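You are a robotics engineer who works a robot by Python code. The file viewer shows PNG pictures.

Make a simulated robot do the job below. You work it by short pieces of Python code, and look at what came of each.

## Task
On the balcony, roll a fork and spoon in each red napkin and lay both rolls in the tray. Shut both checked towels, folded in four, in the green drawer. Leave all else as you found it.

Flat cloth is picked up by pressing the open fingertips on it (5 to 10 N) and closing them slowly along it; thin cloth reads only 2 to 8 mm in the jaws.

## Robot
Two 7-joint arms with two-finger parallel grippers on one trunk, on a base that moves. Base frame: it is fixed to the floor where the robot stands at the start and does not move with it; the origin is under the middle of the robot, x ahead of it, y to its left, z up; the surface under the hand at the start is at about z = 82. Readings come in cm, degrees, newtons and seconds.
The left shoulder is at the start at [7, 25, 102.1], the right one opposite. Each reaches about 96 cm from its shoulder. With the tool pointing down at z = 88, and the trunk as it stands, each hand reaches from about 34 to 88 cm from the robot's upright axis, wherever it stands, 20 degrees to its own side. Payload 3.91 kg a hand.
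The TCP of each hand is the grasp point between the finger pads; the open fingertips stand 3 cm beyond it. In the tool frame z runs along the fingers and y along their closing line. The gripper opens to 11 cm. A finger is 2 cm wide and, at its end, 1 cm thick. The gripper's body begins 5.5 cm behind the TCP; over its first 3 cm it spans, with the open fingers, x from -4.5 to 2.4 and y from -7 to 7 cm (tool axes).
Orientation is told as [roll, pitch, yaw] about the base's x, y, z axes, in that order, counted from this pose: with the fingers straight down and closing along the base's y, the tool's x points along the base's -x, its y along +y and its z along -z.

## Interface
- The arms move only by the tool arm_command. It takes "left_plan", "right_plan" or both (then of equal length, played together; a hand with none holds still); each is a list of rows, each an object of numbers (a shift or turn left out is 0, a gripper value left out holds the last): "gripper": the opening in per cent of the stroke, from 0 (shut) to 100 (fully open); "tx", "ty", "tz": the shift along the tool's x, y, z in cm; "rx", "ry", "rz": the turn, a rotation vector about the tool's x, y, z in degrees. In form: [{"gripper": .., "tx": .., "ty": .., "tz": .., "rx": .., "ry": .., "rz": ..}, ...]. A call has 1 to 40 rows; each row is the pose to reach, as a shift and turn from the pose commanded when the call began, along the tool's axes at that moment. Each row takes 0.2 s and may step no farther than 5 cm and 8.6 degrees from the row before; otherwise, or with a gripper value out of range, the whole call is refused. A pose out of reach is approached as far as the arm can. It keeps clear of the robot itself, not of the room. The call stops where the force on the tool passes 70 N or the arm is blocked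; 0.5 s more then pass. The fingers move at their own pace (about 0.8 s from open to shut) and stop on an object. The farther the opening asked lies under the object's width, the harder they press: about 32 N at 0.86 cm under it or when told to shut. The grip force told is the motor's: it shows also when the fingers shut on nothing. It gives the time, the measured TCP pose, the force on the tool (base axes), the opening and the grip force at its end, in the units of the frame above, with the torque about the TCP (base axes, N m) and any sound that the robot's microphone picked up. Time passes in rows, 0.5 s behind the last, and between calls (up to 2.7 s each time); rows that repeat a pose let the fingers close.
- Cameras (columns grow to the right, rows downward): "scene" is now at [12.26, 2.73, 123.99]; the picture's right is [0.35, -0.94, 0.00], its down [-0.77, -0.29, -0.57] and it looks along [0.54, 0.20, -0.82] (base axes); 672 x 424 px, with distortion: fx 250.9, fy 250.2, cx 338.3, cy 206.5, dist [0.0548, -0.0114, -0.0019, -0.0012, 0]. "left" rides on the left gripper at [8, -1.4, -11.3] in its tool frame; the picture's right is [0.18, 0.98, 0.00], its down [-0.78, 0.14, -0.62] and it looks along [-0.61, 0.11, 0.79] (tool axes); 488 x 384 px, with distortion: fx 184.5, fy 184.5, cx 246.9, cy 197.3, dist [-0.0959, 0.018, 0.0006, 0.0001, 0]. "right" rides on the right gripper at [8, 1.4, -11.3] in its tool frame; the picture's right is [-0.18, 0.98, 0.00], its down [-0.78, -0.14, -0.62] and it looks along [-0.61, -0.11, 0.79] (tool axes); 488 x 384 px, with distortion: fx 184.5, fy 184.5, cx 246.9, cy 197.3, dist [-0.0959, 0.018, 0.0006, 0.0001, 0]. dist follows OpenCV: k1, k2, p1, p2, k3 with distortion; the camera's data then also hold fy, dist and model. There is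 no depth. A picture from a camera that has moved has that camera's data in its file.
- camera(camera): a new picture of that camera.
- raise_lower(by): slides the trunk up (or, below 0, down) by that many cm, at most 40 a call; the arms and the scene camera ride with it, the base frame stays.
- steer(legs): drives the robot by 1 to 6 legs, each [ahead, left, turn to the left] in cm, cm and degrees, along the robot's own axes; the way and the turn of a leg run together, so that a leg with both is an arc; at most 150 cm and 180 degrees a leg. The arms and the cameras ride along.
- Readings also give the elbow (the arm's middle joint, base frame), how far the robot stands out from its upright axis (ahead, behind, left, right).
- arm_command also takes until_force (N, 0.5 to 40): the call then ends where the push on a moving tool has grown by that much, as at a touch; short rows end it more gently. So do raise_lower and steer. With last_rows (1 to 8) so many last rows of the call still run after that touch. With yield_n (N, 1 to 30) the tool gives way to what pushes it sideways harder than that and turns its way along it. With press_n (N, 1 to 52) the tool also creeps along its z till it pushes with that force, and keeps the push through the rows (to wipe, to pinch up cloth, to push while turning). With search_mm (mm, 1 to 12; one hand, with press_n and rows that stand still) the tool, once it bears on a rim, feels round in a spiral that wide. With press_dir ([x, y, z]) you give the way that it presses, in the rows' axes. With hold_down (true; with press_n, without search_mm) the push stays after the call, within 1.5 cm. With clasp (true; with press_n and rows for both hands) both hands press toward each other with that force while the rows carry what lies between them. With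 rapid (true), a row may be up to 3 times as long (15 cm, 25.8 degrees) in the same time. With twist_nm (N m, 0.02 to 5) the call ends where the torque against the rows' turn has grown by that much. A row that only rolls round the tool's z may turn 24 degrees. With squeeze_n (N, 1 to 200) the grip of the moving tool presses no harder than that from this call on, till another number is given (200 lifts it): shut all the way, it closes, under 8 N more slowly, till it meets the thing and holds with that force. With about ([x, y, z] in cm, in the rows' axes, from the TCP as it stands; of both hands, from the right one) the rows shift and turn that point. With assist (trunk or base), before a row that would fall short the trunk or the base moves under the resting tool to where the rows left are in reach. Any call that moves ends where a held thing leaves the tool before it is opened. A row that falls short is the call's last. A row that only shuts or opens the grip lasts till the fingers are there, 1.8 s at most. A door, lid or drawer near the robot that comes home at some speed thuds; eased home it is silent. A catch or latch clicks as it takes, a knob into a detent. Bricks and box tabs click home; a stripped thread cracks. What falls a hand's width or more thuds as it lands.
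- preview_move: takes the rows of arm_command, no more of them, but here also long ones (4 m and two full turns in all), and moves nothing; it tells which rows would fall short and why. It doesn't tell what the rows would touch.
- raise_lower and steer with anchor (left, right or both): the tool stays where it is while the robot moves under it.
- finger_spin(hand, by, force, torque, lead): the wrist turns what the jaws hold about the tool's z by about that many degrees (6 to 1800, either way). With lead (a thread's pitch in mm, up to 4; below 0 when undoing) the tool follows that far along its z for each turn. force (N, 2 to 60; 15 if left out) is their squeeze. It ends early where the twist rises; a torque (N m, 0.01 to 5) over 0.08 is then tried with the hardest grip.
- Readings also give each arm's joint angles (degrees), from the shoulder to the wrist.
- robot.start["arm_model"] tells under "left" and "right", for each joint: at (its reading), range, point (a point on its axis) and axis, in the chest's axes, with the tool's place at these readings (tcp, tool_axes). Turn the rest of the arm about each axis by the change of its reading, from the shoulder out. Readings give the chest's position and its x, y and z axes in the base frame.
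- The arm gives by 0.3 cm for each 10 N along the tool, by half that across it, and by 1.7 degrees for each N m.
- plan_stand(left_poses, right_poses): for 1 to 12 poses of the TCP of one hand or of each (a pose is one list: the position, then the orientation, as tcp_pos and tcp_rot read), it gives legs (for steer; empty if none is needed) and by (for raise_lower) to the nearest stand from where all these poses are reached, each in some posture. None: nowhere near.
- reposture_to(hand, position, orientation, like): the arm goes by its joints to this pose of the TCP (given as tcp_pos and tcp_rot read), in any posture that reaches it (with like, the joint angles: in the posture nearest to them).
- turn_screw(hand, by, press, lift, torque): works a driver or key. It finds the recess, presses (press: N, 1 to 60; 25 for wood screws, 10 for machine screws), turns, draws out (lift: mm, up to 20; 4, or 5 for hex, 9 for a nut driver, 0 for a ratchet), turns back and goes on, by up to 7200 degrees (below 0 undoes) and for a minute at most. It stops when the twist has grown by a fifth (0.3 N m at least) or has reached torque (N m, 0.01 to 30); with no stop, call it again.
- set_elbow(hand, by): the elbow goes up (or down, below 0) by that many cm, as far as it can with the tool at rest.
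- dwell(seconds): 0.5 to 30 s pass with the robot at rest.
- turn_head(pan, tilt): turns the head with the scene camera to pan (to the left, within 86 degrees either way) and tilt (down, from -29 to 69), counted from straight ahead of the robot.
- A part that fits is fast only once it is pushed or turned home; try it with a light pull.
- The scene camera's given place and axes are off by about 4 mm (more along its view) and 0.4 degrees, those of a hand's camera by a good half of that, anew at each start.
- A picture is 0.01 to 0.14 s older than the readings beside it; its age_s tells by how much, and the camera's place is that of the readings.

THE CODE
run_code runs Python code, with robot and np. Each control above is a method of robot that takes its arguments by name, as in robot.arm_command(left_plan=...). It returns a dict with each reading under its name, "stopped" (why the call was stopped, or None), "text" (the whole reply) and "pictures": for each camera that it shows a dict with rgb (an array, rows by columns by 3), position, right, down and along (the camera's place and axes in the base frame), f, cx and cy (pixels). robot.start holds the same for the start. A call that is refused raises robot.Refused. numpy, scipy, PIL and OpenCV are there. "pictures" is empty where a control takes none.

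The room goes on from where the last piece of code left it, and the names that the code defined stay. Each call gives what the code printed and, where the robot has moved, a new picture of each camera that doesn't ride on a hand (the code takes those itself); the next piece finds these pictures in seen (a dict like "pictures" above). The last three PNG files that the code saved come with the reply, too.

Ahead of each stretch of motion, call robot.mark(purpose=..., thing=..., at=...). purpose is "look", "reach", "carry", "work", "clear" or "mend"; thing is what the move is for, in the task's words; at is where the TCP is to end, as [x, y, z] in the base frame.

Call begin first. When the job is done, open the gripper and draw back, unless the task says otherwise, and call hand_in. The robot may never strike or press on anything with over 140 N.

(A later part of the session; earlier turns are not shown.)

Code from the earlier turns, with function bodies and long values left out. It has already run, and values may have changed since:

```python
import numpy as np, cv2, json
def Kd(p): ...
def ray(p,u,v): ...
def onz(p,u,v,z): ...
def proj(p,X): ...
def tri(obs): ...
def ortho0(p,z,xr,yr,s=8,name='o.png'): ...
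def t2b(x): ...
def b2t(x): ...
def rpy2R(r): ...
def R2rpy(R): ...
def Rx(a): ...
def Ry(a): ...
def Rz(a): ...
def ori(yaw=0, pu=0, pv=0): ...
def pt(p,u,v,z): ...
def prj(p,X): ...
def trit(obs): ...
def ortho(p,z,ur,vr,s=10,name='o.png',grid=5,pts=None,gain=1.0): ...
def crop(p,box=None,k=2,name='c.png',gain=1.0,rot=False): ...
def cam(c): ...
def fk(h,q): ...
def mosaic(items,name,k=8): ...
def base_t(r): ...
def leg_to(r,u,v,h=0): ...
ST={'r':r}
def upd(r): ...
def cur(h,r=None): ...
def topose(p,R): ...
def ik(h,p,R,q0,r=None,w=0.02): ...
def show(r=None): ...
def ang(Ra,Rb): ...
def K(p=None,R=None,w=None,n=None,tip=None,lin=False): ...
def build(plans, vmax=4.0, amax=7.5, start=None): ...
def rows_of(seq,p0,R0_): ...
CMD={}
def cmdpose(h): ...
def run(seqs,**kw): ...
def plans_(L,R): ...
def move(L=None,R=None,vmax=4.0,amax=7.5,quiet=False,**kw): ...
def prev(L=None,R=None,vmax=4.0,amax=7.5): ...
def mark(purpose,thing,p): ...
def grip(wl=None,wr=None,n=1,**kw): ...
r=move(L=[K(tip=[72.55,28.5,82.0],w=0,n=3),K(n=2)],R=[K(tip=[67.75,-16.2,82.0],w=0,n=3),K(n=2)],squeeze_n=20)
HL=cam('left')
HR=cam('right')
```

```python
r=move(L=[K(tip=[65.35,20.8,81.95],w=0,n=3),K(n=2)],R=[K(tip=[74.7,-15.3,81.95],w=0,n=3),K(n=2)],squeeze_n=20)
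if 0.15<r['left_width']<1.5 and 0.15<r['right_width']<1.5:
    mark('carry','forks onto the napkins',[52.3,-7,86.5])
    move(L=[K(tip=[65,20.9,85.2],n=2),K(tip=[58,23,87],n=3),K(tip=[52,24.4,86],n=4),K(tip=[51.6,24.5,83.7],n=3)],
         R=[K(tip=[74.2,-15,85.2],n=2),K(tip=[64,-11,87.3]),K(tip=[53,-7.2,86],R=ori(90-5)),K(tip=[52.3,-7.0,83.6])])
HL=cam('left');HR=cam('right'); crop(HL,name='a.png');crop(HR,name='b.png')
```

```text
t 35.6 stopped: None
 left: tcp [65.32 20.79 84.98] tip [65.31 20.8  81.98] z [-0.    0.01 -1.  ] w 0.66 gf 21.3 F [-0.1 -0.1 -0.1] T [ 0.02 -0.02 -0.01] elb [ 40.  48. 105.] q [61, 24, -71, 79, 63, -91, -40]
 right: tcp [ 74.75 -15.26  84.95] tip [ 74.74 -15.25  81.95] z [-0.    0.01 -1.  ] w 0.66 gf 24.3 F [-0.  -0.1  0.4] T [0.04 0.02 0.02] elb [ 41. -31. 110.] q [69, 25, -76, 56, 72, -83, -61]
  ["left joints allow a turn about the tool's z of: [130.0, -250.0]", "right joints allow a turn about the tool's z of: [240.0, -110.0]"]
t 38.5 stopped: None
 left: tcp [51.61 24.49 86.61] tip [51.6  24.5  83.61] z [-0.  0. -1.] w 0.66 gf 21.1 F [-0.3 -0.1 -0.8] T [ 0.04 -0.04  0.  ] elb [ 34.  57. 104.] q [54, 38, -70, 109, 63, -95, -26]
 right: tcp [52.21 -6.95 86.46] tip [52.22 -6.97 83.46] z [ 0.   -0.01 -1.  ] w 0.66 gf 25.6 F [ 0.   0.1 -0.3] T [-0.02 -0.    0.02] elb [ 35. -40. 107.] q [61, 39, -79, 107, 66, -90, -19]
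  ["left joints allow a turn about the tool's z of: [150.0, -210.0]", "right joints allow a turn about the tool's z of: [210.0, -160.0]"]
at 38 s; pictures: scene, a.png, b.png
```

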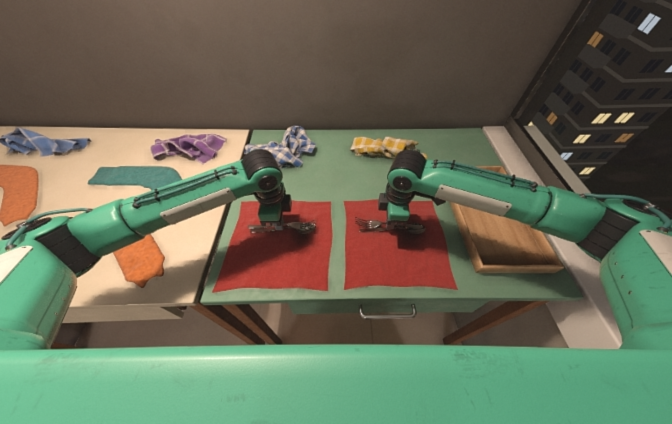

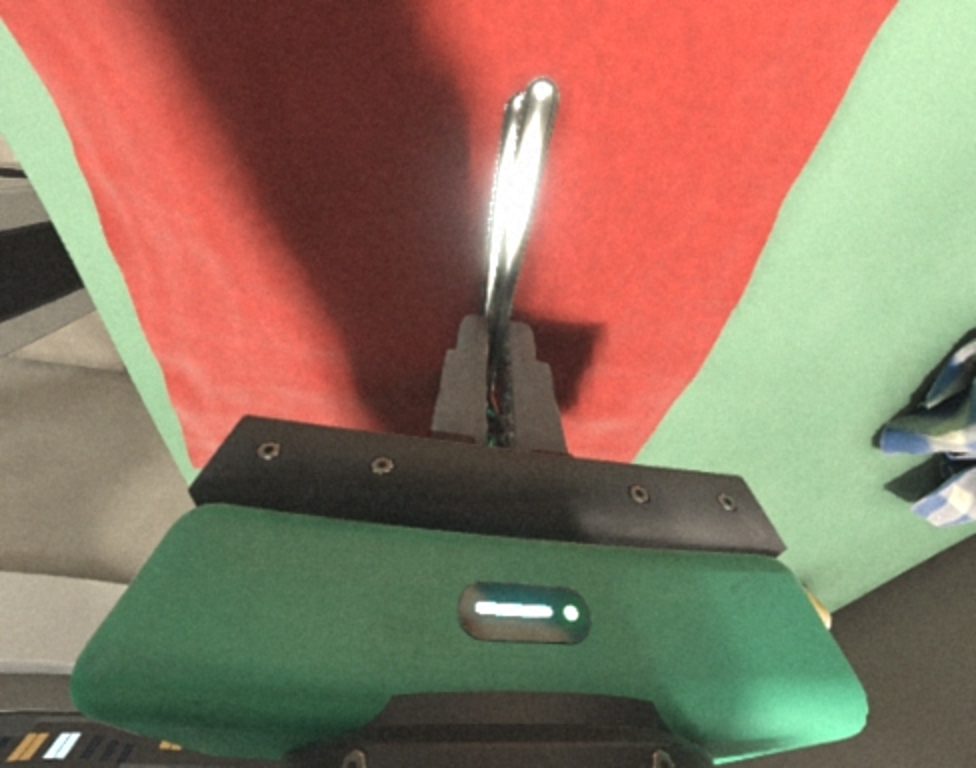

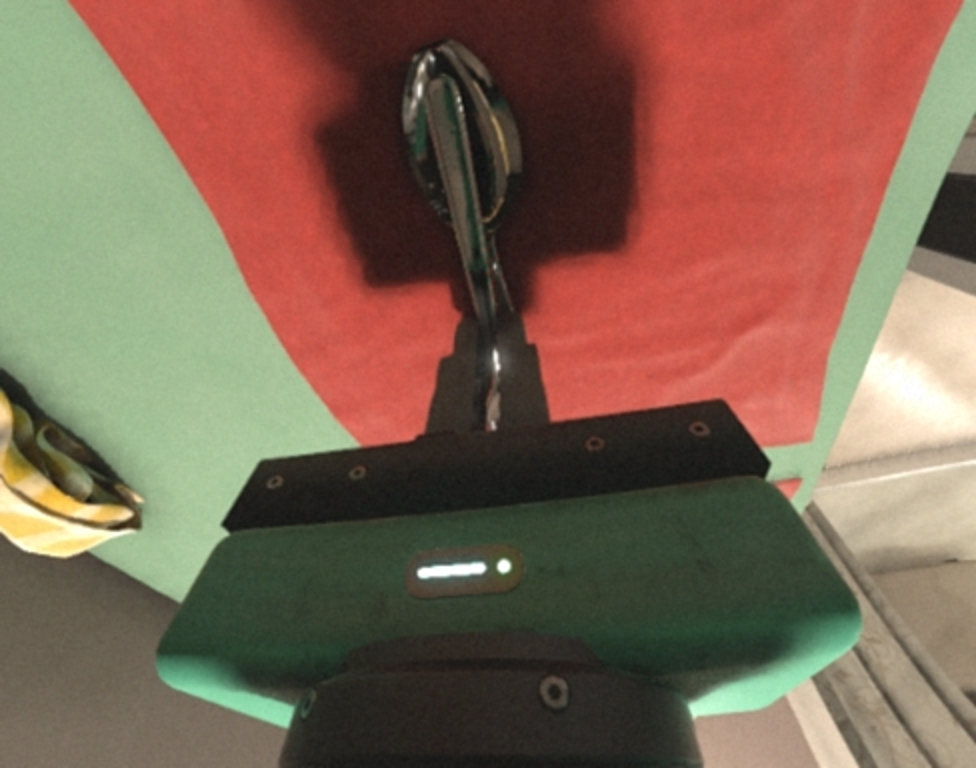

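```python
mark('clear','forks',[52.3,-7,89])
move(L=[K(tip=[51.6,24.5,83.35],n=1),K(w=2.0,n=2),K(n=1)],R=[K(tip=[52.3,-7.0,83.3]),K(w=2.0),K()],quiet=True)
mark('reach','far edge of the right napkin',[60.5,-15.3,89])
move(L=[K(tip=[51.8,24.2,86.3],n=2),K(tip=[57,12,89],w=3,n=4),K(tip=[60.6,-0.9,86.5],n=5)],
     R=[K(tip=[52.5,-7.3,86.3]),K(tip=[58,-13.5,88],R=ori(90),w=3),K(tip=[60.4,-15.3,86.5])])
HL=cam('left');HR=cam('right'); S=cam('scene')
a=ortho(HL,82.1,(42,68),(-24,10),20,name=None,grid=2); ortho(HL,82.1,(40,68),(-20,12),22,name='a.png',grid=2); ortho(HR,82.1,(40,68),(-28,4),22,name='b.png',grid=2)
crop(S,(200,150,480,310),5,name='c.png')
```

```text
t 42.2 stopped: None
 left: tcp [60.65 -0.94 89.51] tip [60.65 -0.93 86.51] z [ 0.  0. -1.] w 3.08 gf 0.0 F [ 0.1 -0.  -0.3] T [0.01 0.01 0.  ] elb [ 43.  32. 106.] q [65, 0, -74, 71, 61, -96, -24]
 right: tcp [ 60.38 -15.31  89.49] tip [ 60.39 -15.3   86.49] z [ 0.  0. -1.] w 3.01 gf 0.1 F [0.3 0.3 0. ] T [-0.04  0.03  0.02] elb [ 34. -42. 110.] q [65, 43, -75, 95, 72, -89, -40]
  ["left joints allow a turn about the tool's z of: [150.0, -220.0]", "right joints allow a turn about the tool's z of: [230.0, -130.0]"]
at 42 s; pictures: scene, a.png, b.png, c.png
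```

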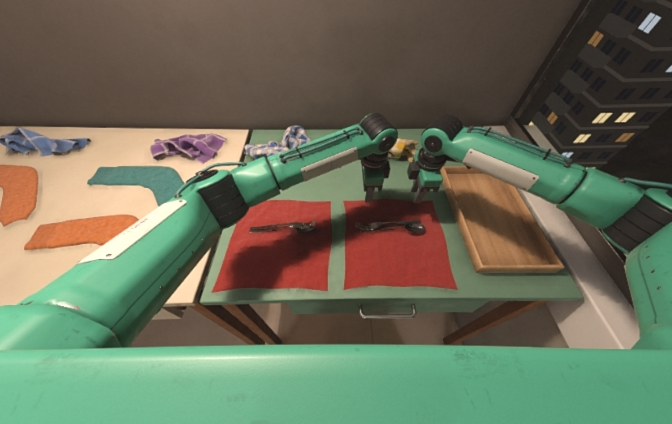

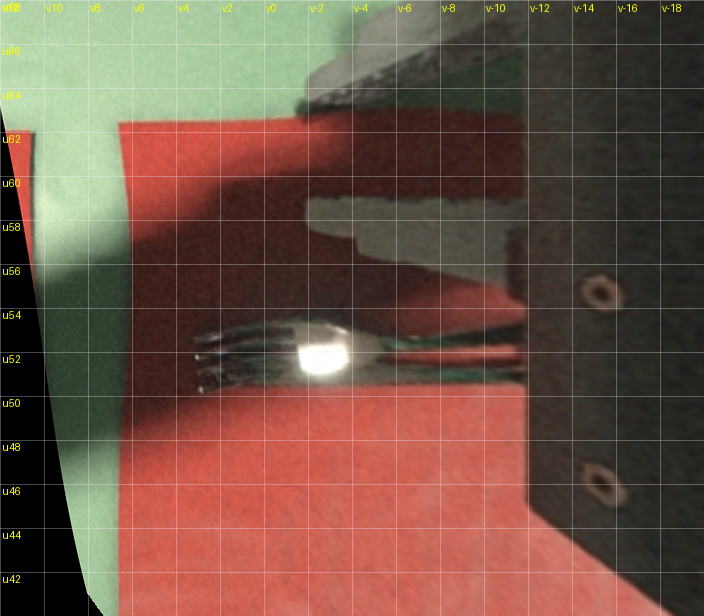

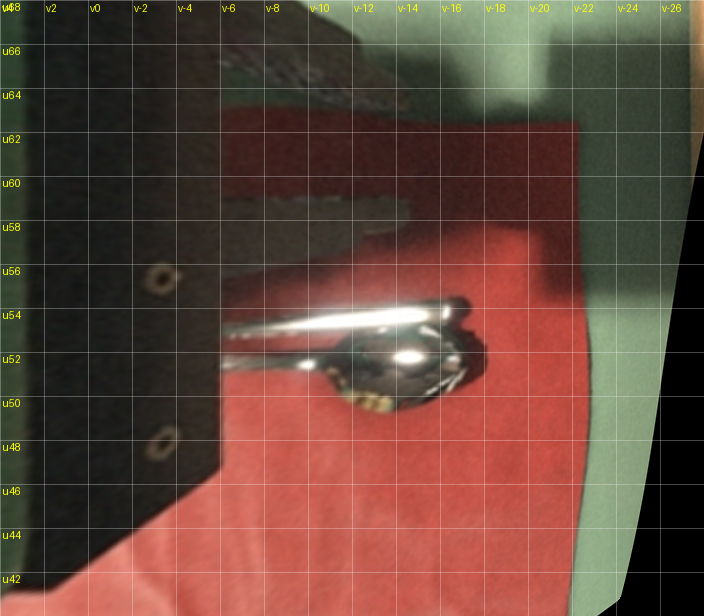

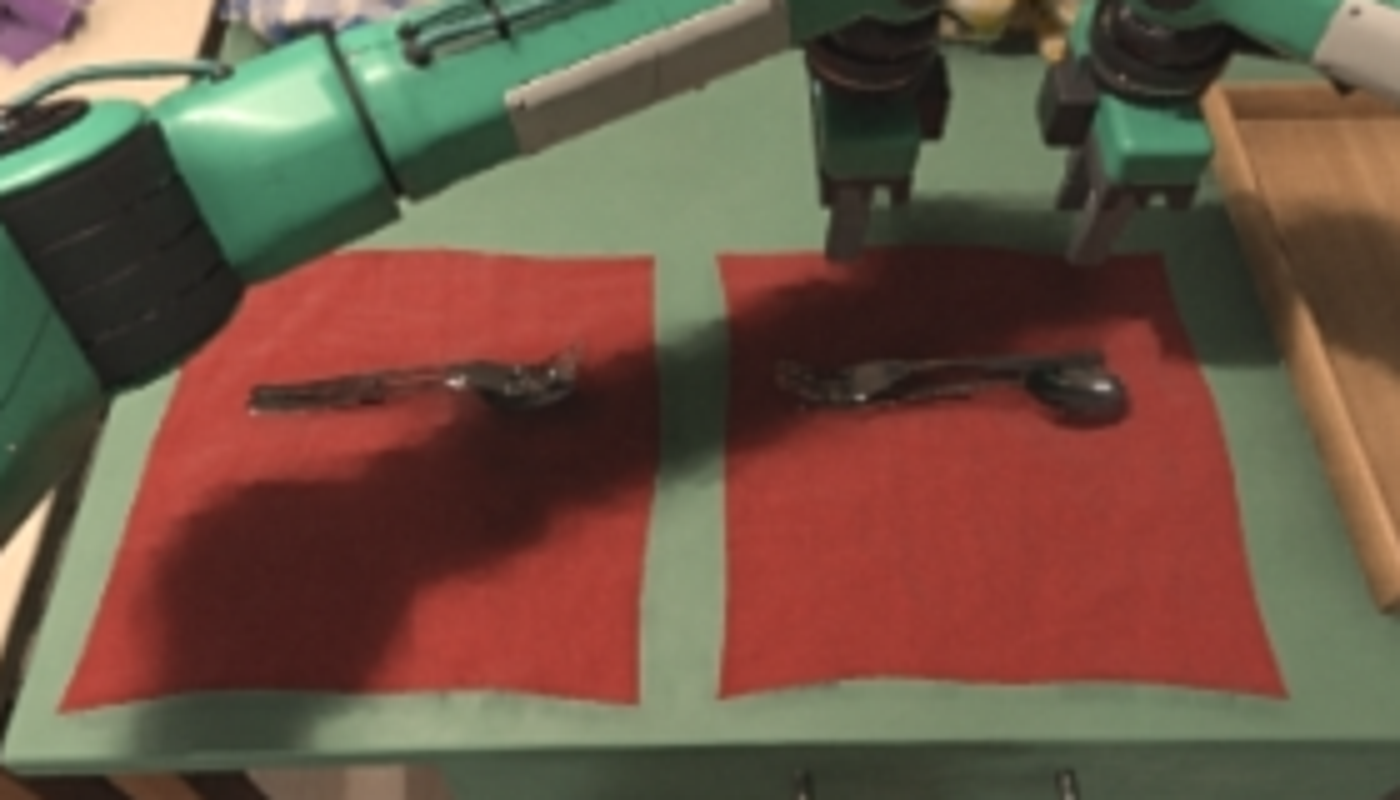

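```python
def pinch(hands,w0,press=7,nstill=5,nclose=8,shift=None,squeeze=30,wend=0.0):
    s={}
    for h in hands:
        p,R=cmdpose(h); d=np.zeros(3) if shift is None else np.array(shift[h] if isinstance(shift,dict) else shift,float)
        s[h]=[(p,R,w0)]*nstill+[(p+d*(i+1)/nclose,R,w0+(wend-w0)*(i+1)/nclose) for i in range(nclose)]+[(p+d,R,wend)]*3
    r=run(s,press_n=press,squeeze_n=squeeze); show(r); return r
mark('reach','far edge of the right napkin',[59.85,-15.3,85])
move(L=[K(tip=[60.0,-0.9,82.45],w=3.8,n=4)],R=[K(tip=[59.85,-15.3,82.45],w=3.8)])
r=pinch(['left','right'],3.8)
HL=cam('left');HR=cam('right'); crop(HL,name='a.png',gain=1.4);crop(HR,name='b.png',gain=1.4); crop(cam('scene'),(300,150,480,310),6,name='c.png',gain=1.3)
```

```text
t 44.2 stopped: None
 left: tcp [60.05 -0.86 85.51] tip [60.04 -0.85 82.51] z [-0.  0. -1.] w 3.78 gf 0.1 F [ 0.1 -0.  -0.1] T [0.   0.01 0.  ] elb [ 43.  32. 104.] q [62, 0, -75, 70, 59, -93, -25]
 right: tcp [ 59.84 -15.27  85.51] tip [ 59.84 -15.25  82.51] z [ 0.    0.01 -1.  ] w 3.81 gf 0.0 F [0.1 0.2 0.1] T [-0.01  0.02  0.01] elb [ 34. -42. 108.] q [63, 43, -77, 94, 70, -85, -40]
  ["left joints allow a turn about the tool's z of: [150.0, -220.0]", "right joints allow a turn about the tool's z of: [230.0, -130.0]"]
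t 58.4 stopped: None
 left: tcp [60.04 -0.93 85.  ] tip [60.05 -0.94 82.  ] z [ 0. -0. -1.] w 0.17 gf 32.3 F [-0.1 -0.8  6.8] T [-0.03 -0.03 -0.01] elb [ 42.  32. 104.] q [62, 0, -75, 69, 58, -92, -26]
 right: tcp [ 59.79 -15.24  84.87] tip [ 59.81 -15.24  81.87] z [ 0.01 -0.   -1.  ] w 0.49 gf 3.9 F [-0.4 -0.5  6.6] T [-0.04  0.06  0.01] elb [ 34. -42. 108.] q [62, 42, -78, 94, 69, -85, -40]
  ["left joints allow a turn about the tool's z of: [150.0, -220.0]", "right joints allow a turn about the tool's z of: [240.0, -130.0]"]
at 58 s; pictures: scene, a.png, b.png, c.png
```

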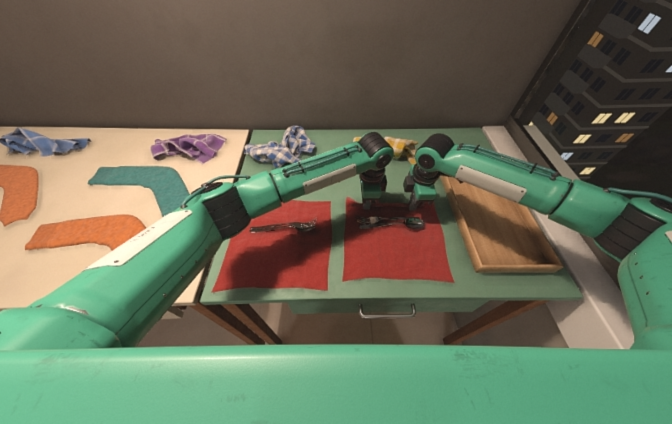

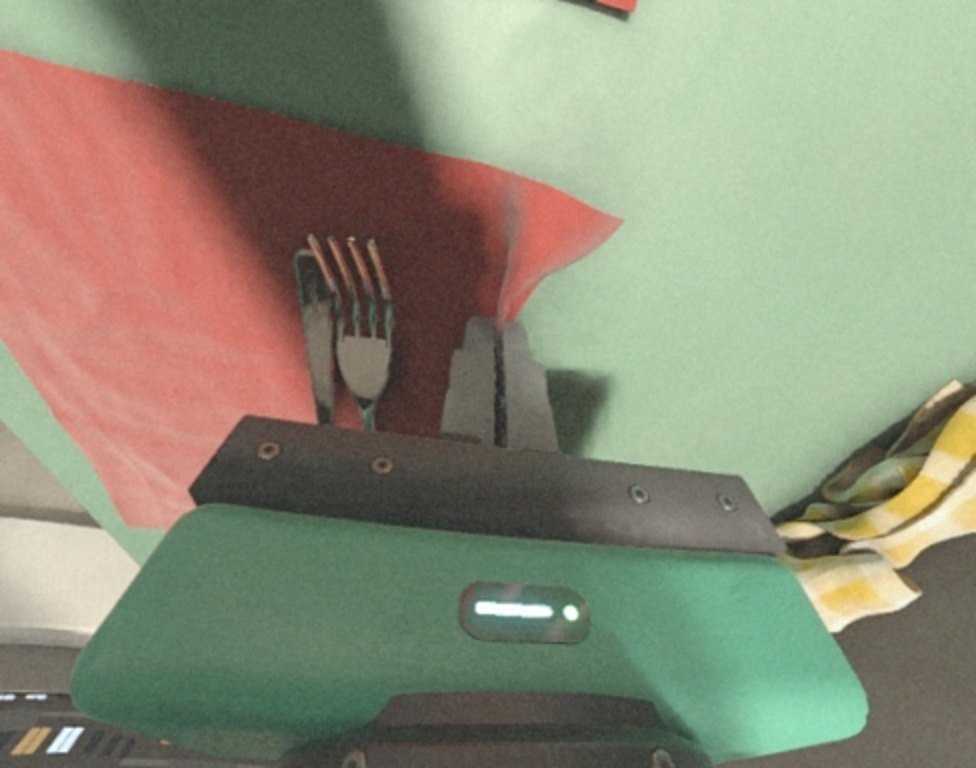

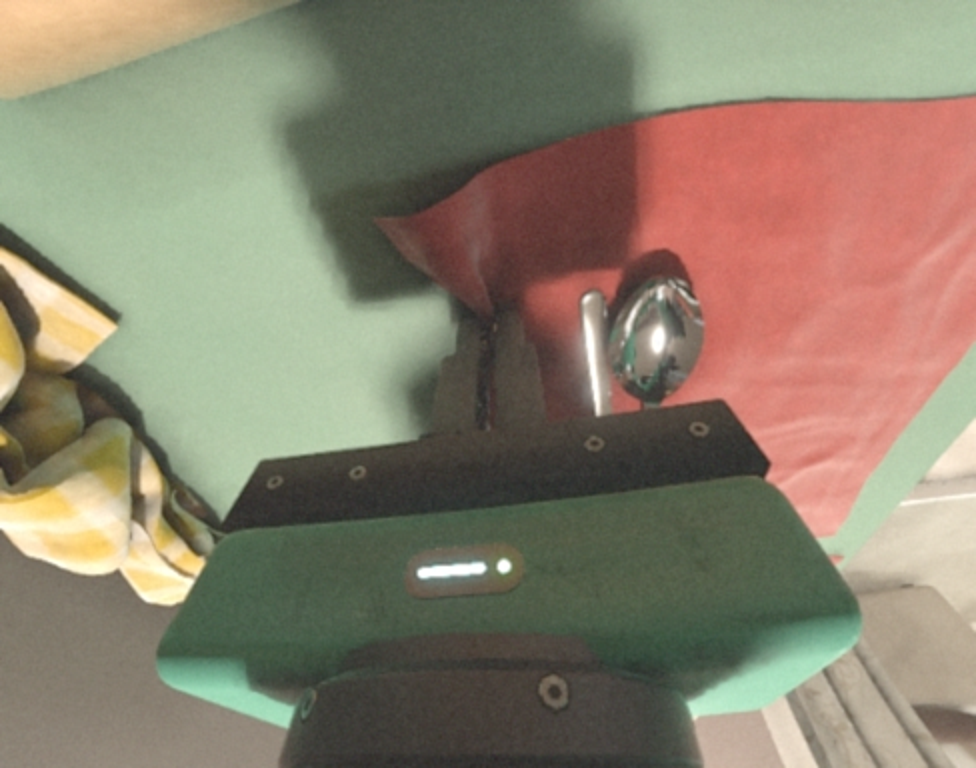

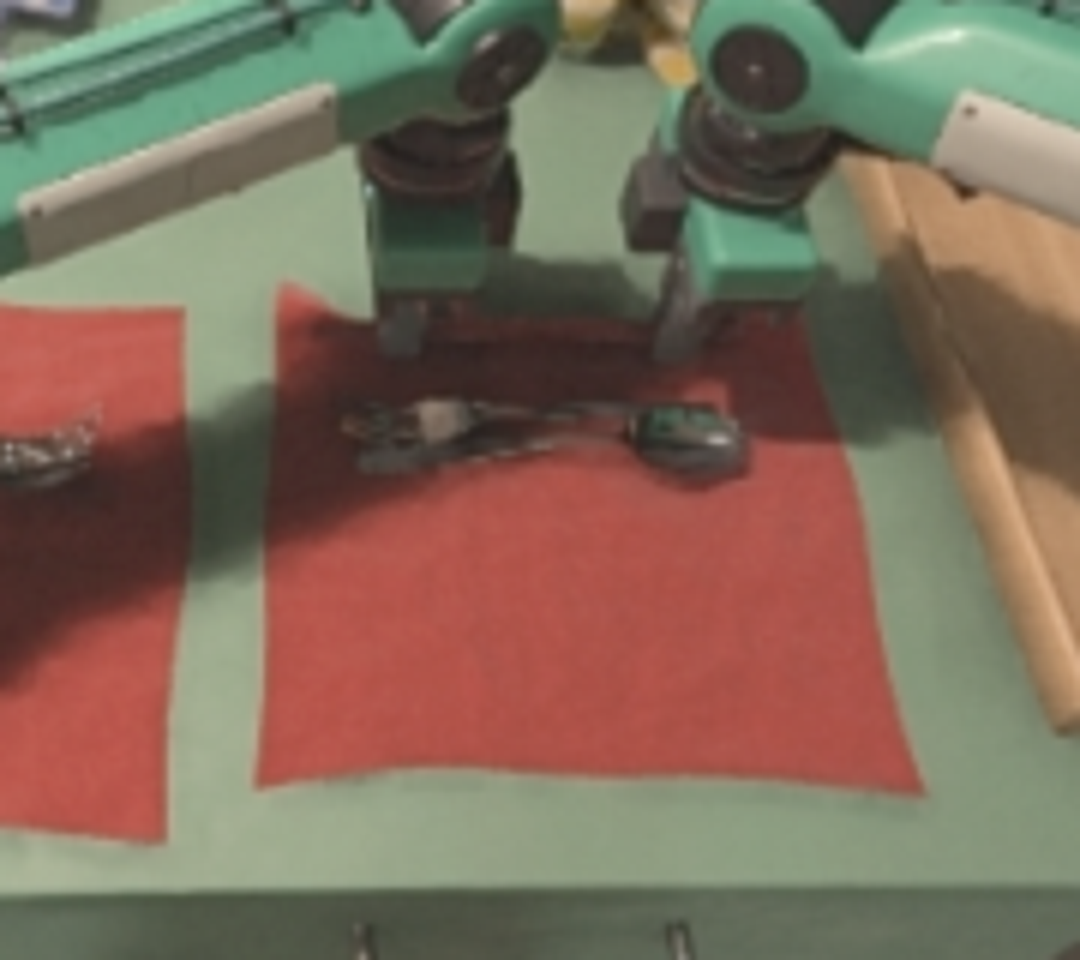

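```python
VL,VR=-0.9,-15.25
def both(keys,vl=None,vr=None,**kw):
    # keys: (u,z,pitch,width,n) for the fingertip midpoint, the same for both hands
    vl=VL if vl is None else vl; vr=VR if vr is None else vr
    def two(x): return x if isinstance(x,(tuple,list)) else (x,x)
    L=[K(tip=[two(u)[0],vl,two(z)[0]+0.08],R=ori(-90,two(p)[0]),w=two(w)[0],n=n) for u,z,p,w,n in keys]
    R=[K(tip=[two(u)[1],vr,two(z)[1]-0.05],R=ori(90,two(p)[1]),w=two(w)[1],n=n) for u,z,p,w,n in keys]
    if kw.pop('pre',False): return prev(L,R)
    return move(L,R,**kw)
def pics(box=(300,150,480,310),k=6,g=1.4):
    global HL,HR,S
    HL=cam('left');HR=cam('right'); S=cam('scene')
    crop(HL,name='a.png',gain=g);crop(HR,name='b.png',gain=g); crop(S,box,k,name='c.png',gain=1.3)
mark('work','right napkin: edge over the cutlery',[55,-15.25,88.3])
r=both([(59.9,82.2,0,0,2)],squeeze_n=200)
if r['right_grip_force']>15:
    both([(59.4,84,-7,0,3),(57.3,85.6,-18,0,3),(54.5,85.8,-30,0,3)])
pics()
```

```text
t 59.3 stopped: None
 left: tcp [59.9  -0.85 85.  ] tip [59.89 -0.84 82.  ] z [-0.01  0.   -1.  ] w 0.17 gf 32.0 F [ 0.5 -1.9  1.9] T [-0.04  0.02 -0.01] elb [ 42.  32. 104.] q [62, 0, -75, 70, 59, -93, -25]
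 right: tcp [ 59.95 -15.26  84.89] tip [ 59.94 -15.23  81.89] z [-0.    0.01 -1.  ] w 0.45 gf 3.9 F [-0.7  1.3  2.6] T [-0.05  0.03  0.01] elb [ 34. -42. 108.] q [62, 42, -77, 93, 70, -85, -41]
  ["left joints allow a turn about the tool's z of: [150.0, -220.0]", "right joints allow a turn about the tool's z of: [240.0, -130.0]"]
at 59 s; pictures: scene, a.png, b.png, c.png
```

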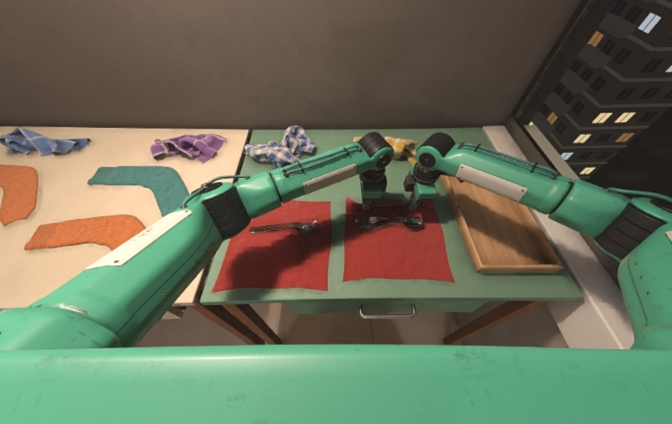

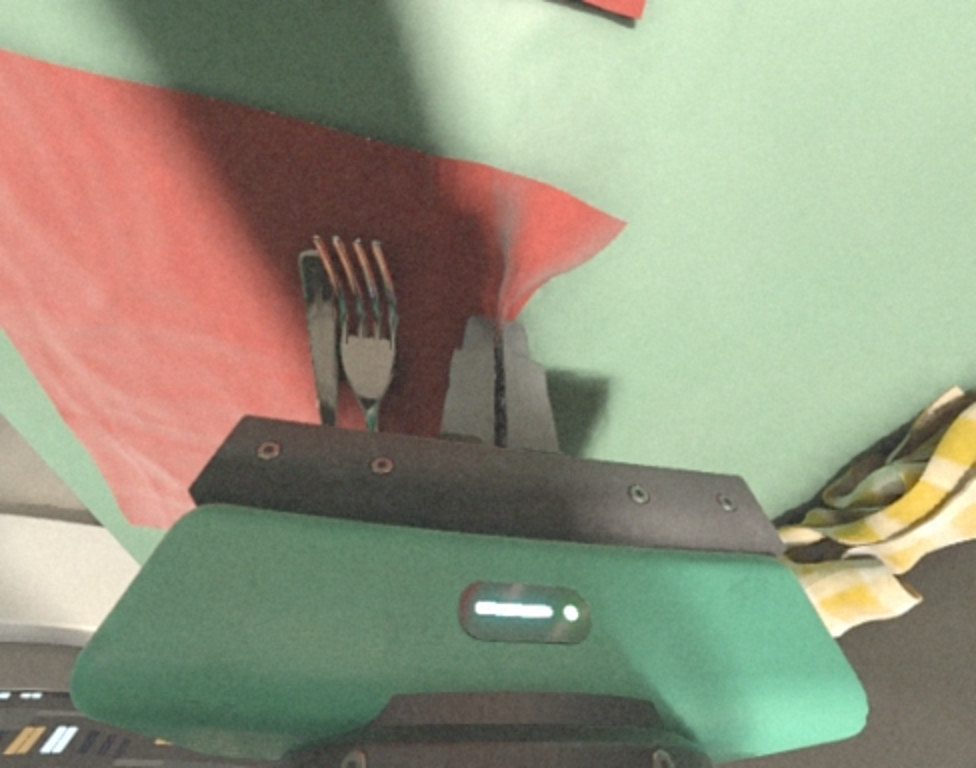

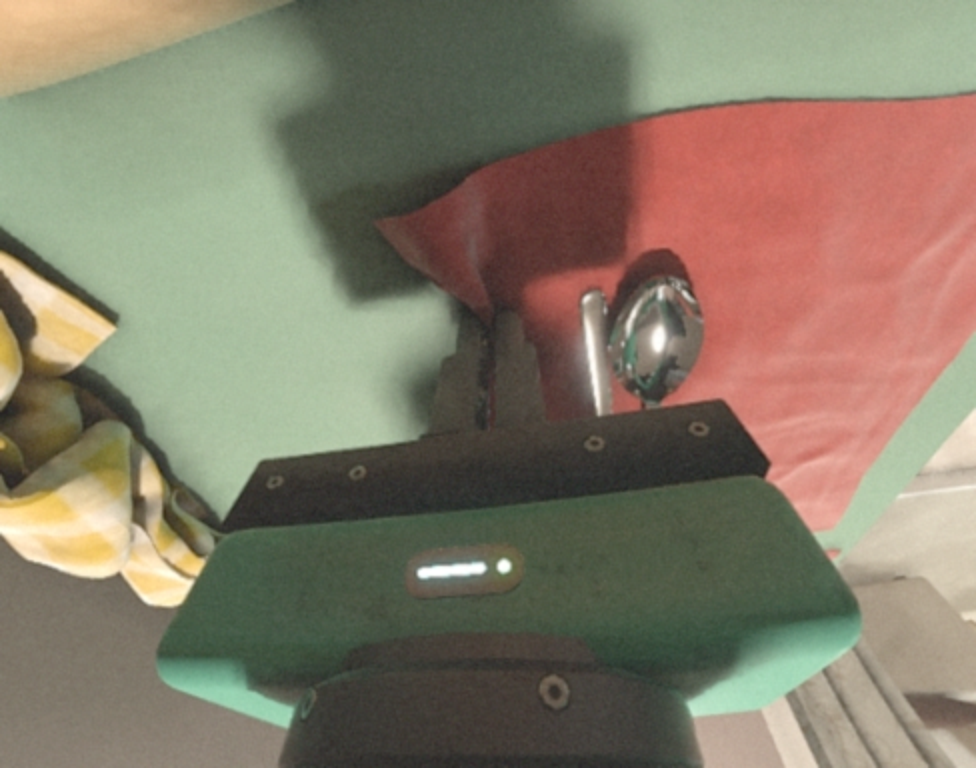

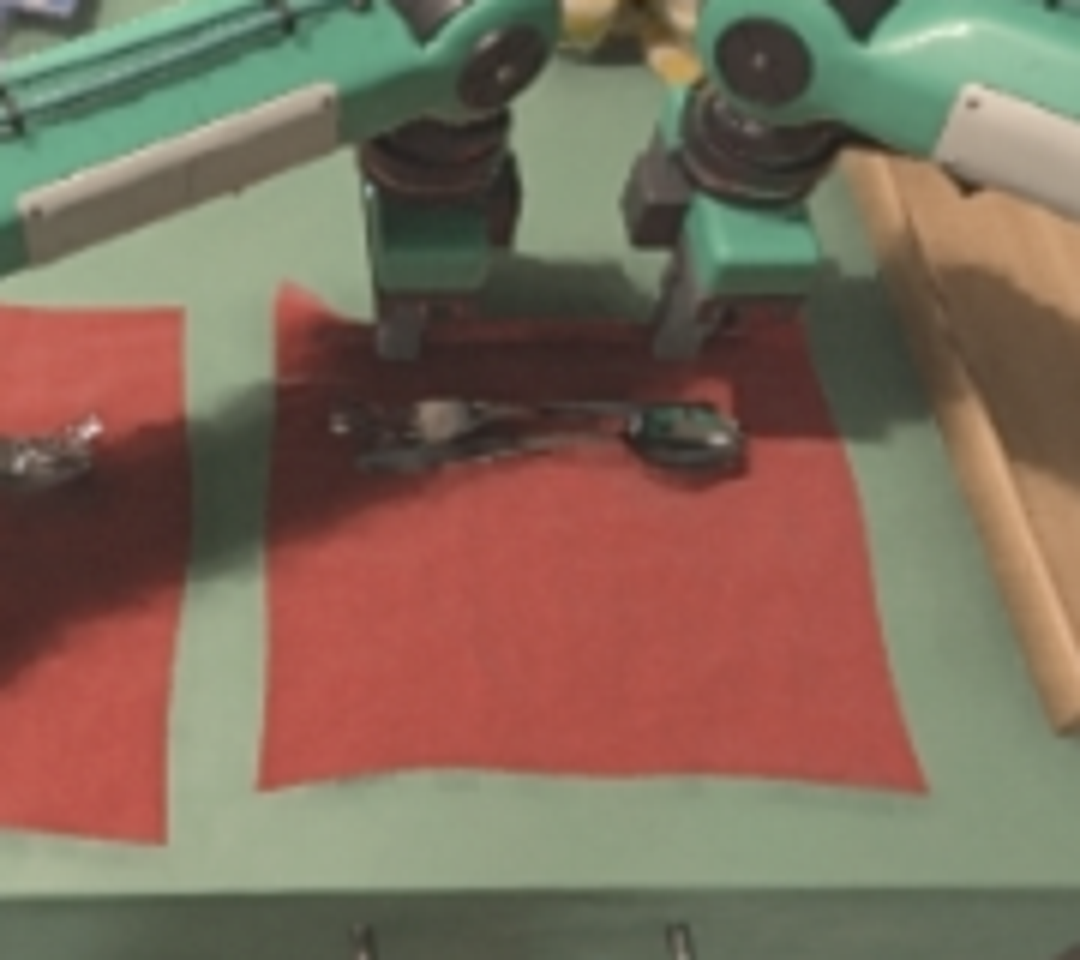

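```python
def cmdpose(h):
    if h in CMD: return CMD[h]
    p,R=cur(h); F=b2t(ST['r'][h+'_wrist_force'])
    if np.linalg.norm(F)>2.0:
        f=R.T@F; p=p-R@(f*np.array([.015,.015,.03]))
    return p,R
CMD.clear()
r=upd(robot.arm_command(right_plan=[{'gripper':0}])); show(r)
```

```text
t 59.6 stopped: None
 left: tcp [59.91 -0.86 85.  ] tip [59.89 -0.85 82.  ] z [-0.01  0.   -1.  ] w 0.17 gf 32.1 F [ 0.3 -1.5  2.1] T [-0.03 -0.02  0.  ] elb [ 42.  32. 104.] q [62, 0, -75, 70, 59, -93, -25]
 right: tcp [ 59.94 -15.27  84.89] tip [ 59.93 -15.24  81.89] z [-0.    0.01 -1.  ] w 0.45 gf 3.6 F [-0.5  1.   2.8] T [-0.03  0.03  0.01] elb [ 34. -42. 108.] q [62, 42, -77, 93, 70, -84, -41]
  ["right joints allow a turn about the tool's z of: [240.0, -130.0]"]
at 60 s; pictures: scene
```

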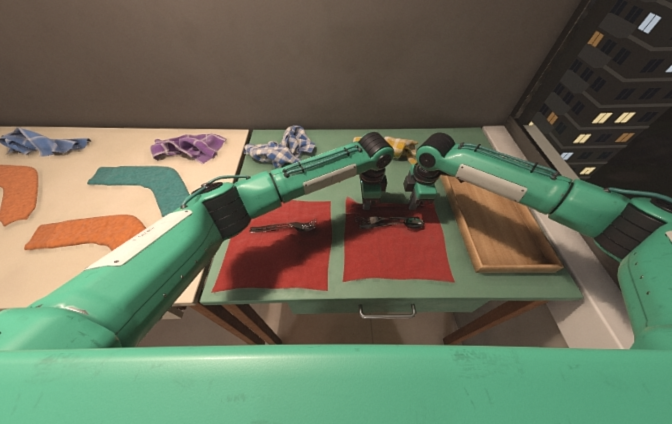

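```python
mark('mend','right napkin: weak pinch',[59.9,-15.25,84.9])
r=upd(robot.arm_command(right_plan=[{'gripper':8.5,'tz':0.05},{'gripper':0,'tz':0.05}],squeeze_n=200)); show(r)
ST['wright']=0
if r['right_grip_force']>15:
    mark('work','right napkin: edge over the cutlery',[53,-15.25,88.3])
    both([(59.4,84,-7,0,3),(57.3,85.6,-18,0,3),(54.5,85.8,-30,0,3)])
pics()
```

```text
t 65.2 stopped: None
 left: tcp [59.9  -0.87 85.  ] tip [59.89 -0.86 82.  ] z [-0.  0. -1.] w 0.17 gf 32.3 F [ 0.4 -1.3  2.7] T [-0.01 -0.03  0.  ] elb [ 42.  32. 104.] q [62, 0, -75, 70, 59, -93, -25]
 right: tcp [ 59.89 -15.28  84.9 ] tip [ 59.88 -15.26  81.9 ] z [-0.01  0.01 -1.  ] w 0.21 gf 11.5 F [-0.1  1.7  3.2] T [-0.05  0.02  0.01] elb [ 34. -42. 108.] q [62, 42, -77, 93, 70, -85, -41]
  ["right joints allow a turn about the tool's z of: [240.0, -130.0]"]
at 65 s; pictures: scene, a.png, b.png, c.png
```

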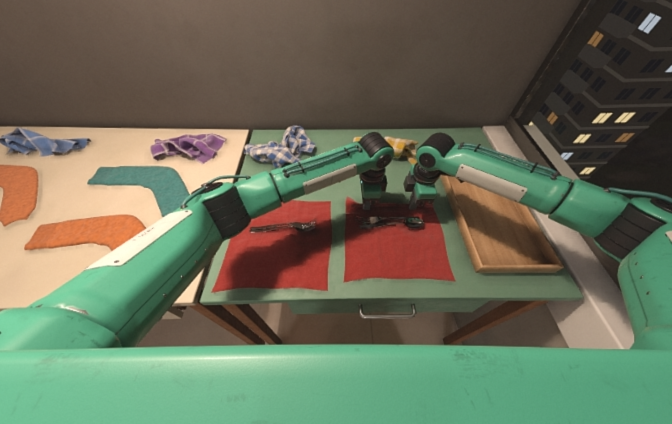

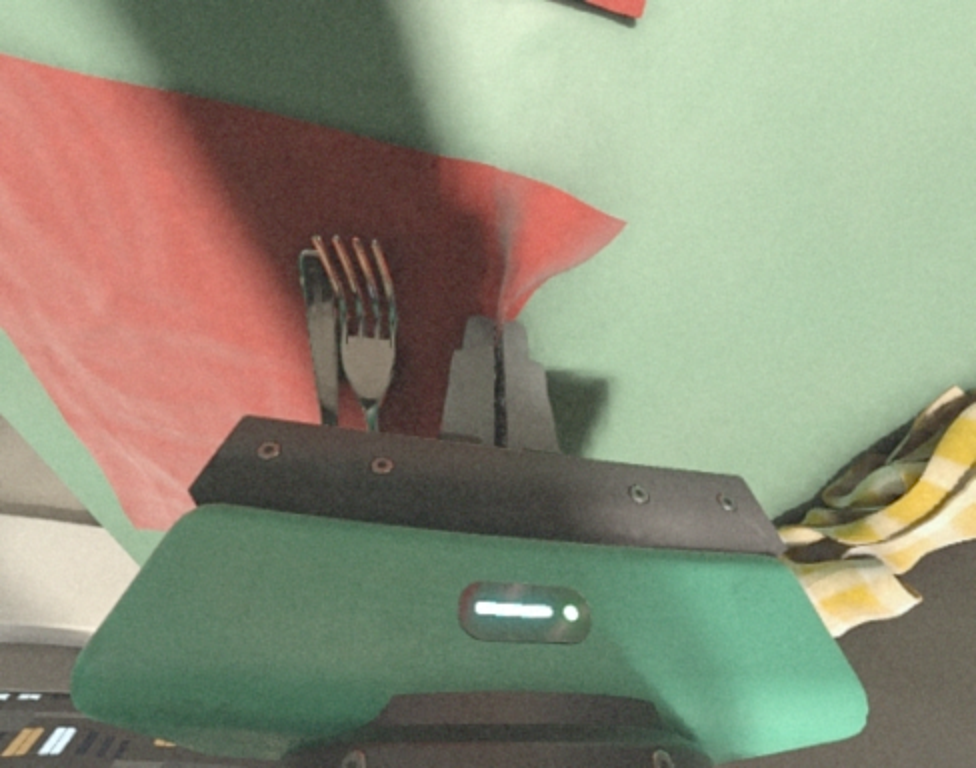

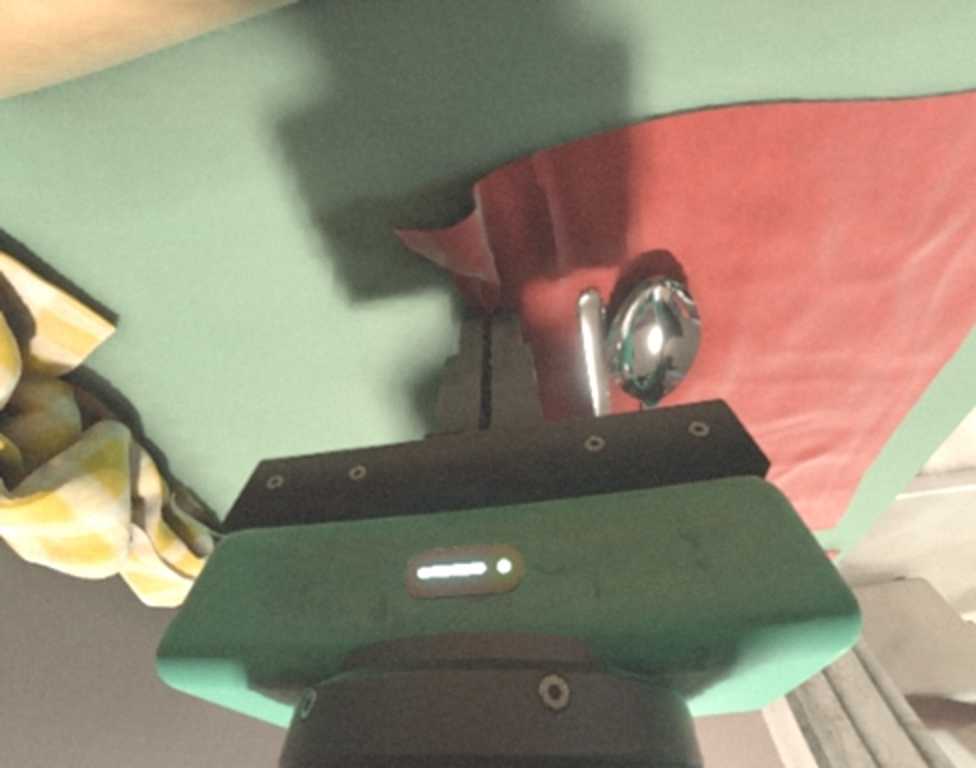

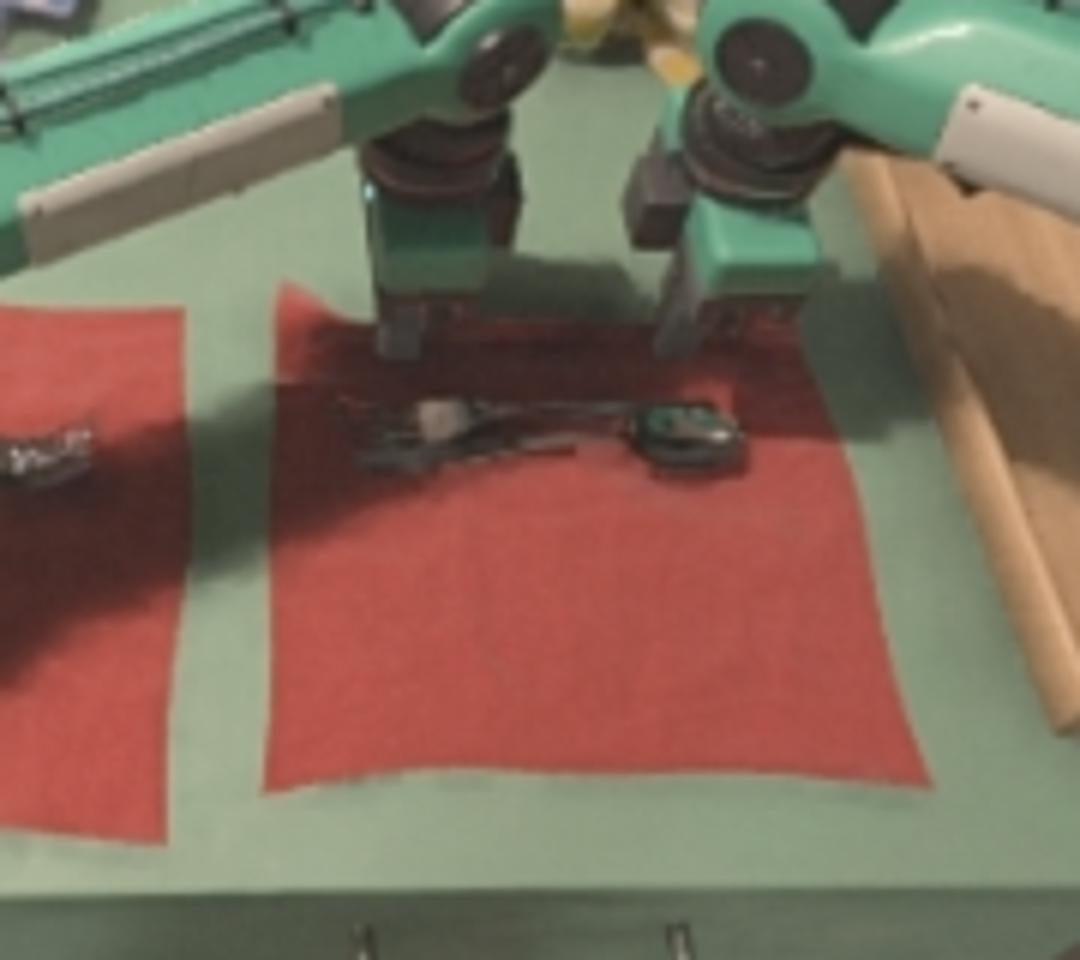

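```python
mark('work','right napkin: edge over the cutlery',[53,-15.25,88.3])
both([(59.4,84,-7,None,3),(57.3,85.6,-18,None,3),(54.5,85.8,-30,None,3)])
pics()
```

```text
t 67.5 stopped: None
 left: tcp [52.93 -0.91 88.5 ] tip [54.43 -0.91 85.9 ] z [ 0.5   0.   -0.87] w 0.17 gf 31.6 F [ 0.2 -0.5 -0.8] T [-0.05 -0.02 -0.02] elb [ 42.  36. 103.] q [61, 6, -86, 99, 31, -94, -2]
 right: tcp [ 53.05 -15.25  88.36] tip [ 54.55 -15.25  85.76] z [ 0.5   0.   -0.87] w 0.21 gf 11.6 F [ 0.1  0.3 -0.1] T [0.08 0.02 0.06] elb [ 27. -48. 109.] q [56, 56, -79, 123, 36, -74, -19]
  ["left joints allow a turn about the tool's z of: [210.0, -160.0]", "right joints allow a turn about the tool's z of: [270.0, -190.0]"]
at 68 s; pictures: scene, a.png, b.png, c.png
```

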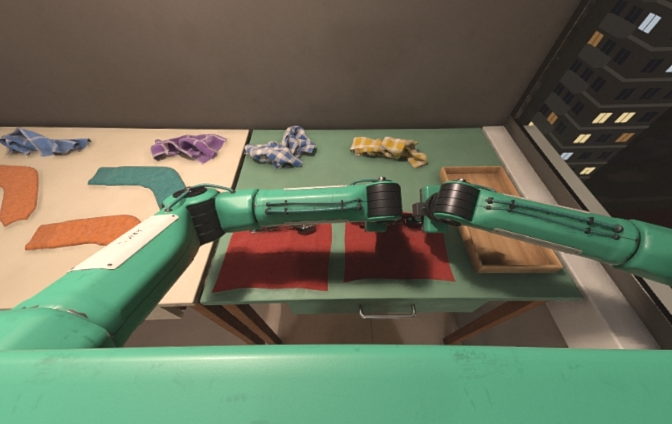

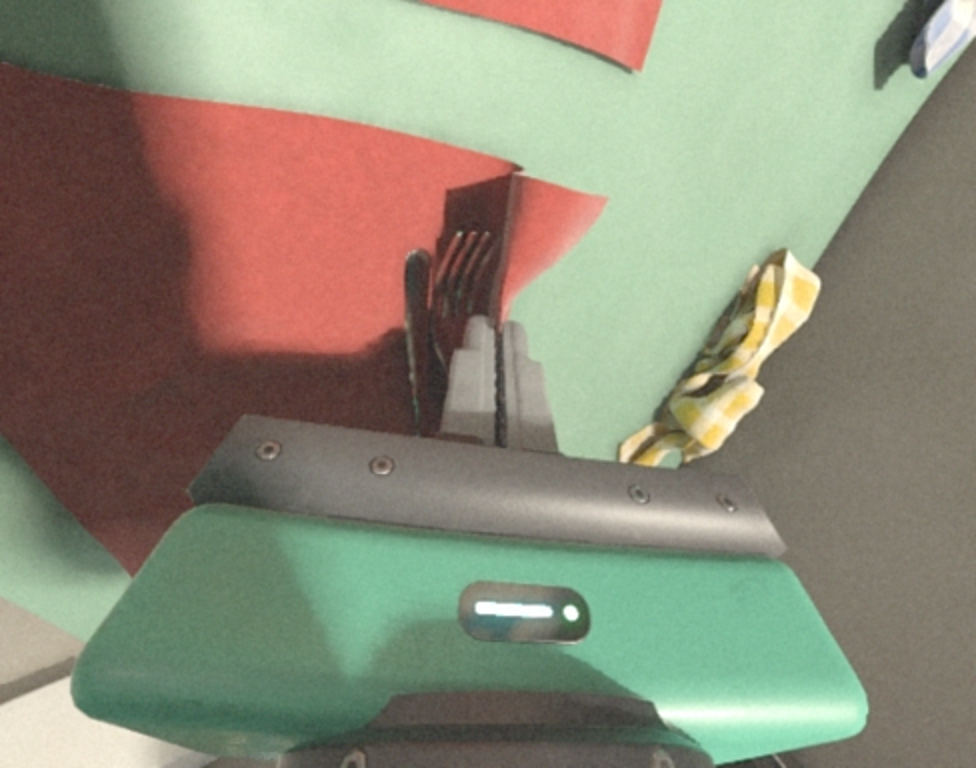

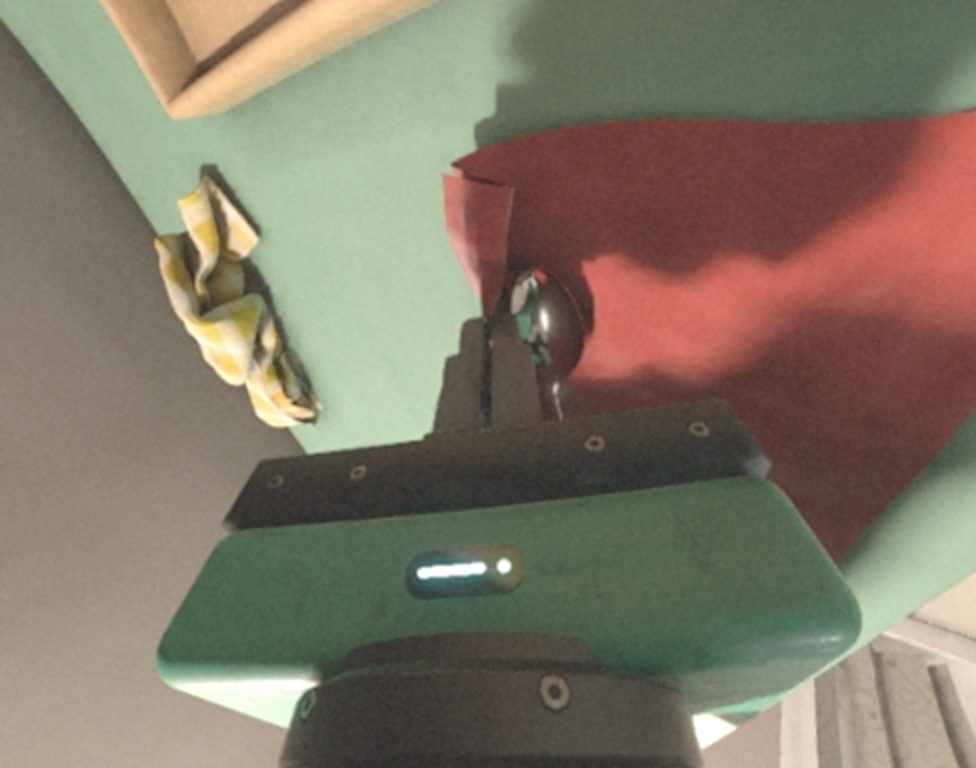

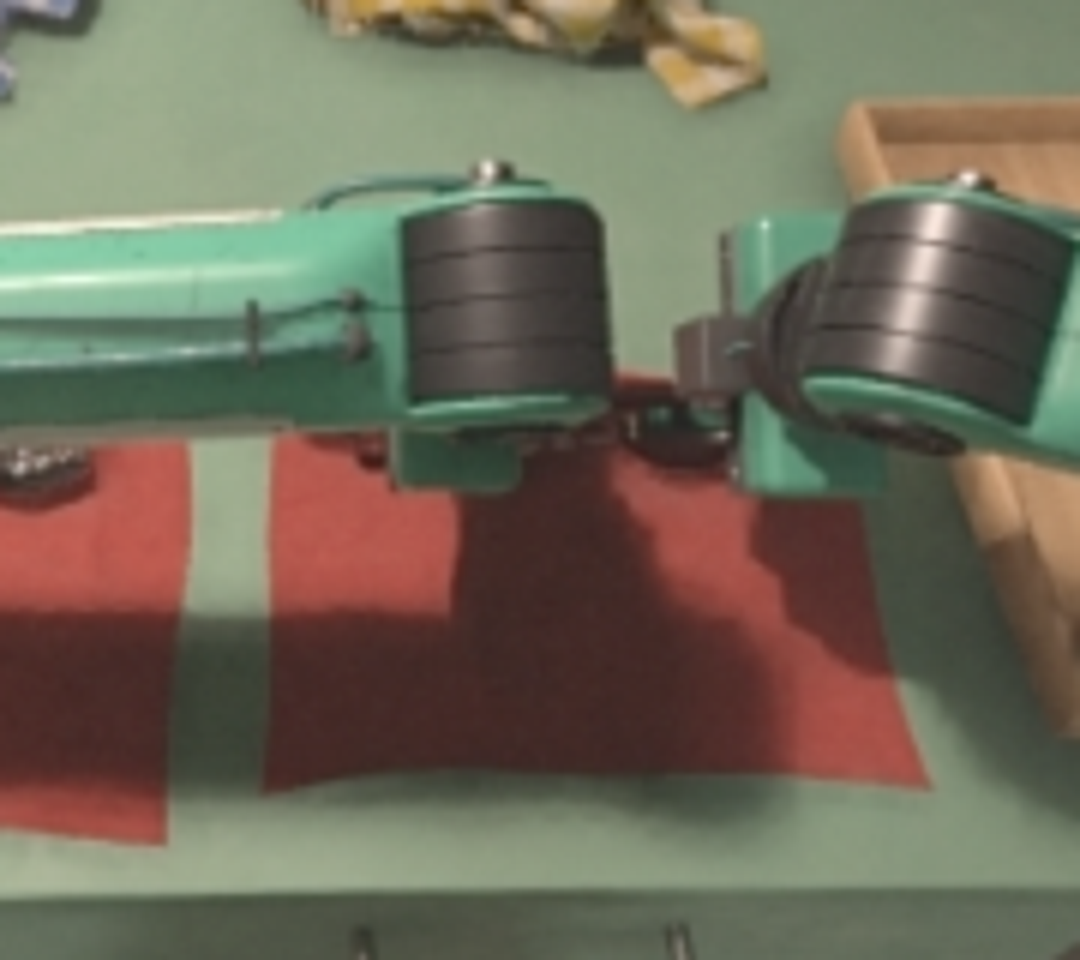

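```python
mark('work','right napkin: edge over the cutlery',[47.5,-15.25,86.8])
both([(52,85.6,-42,None,3),(49.6,84.9,-52,None,3)])
pics()
```

```text
t 69.3 stopped: None
 left: tcp [47.3  -0.94 86.74] tip [49.67 -0.93 84.9 ] z [ 0.79  0.   -0.61] w 0.17 gf 31.5 F [ 0.6  0.4 -1.5] T [-0.07 -0.1  -0.05] elb [ 41.  35. 101.] q [59, 5, -101, 107, 6, -102, 12]
 right: tcp [ 47.19 -15.24  86.6 ] tip [ 49.56 -15.25  84.77] z [ 0.79 -0.   -0.61] w 0.21 gf 11.3 F [ 0.1  0.1 -0.5] T [ 0.04 -0.02  0.05] elb [ 21. -50. 106.] q [41, 60, -84, 133, -6, -73, -2]
  ["left joints allow a turn about the tool's z of: [230.0, -200.0]", "right joints allow a turn about the tool's z of: [270.0, -210.0]"]
at 69 s; pictures: scene, a.png, b.png, c.png
```

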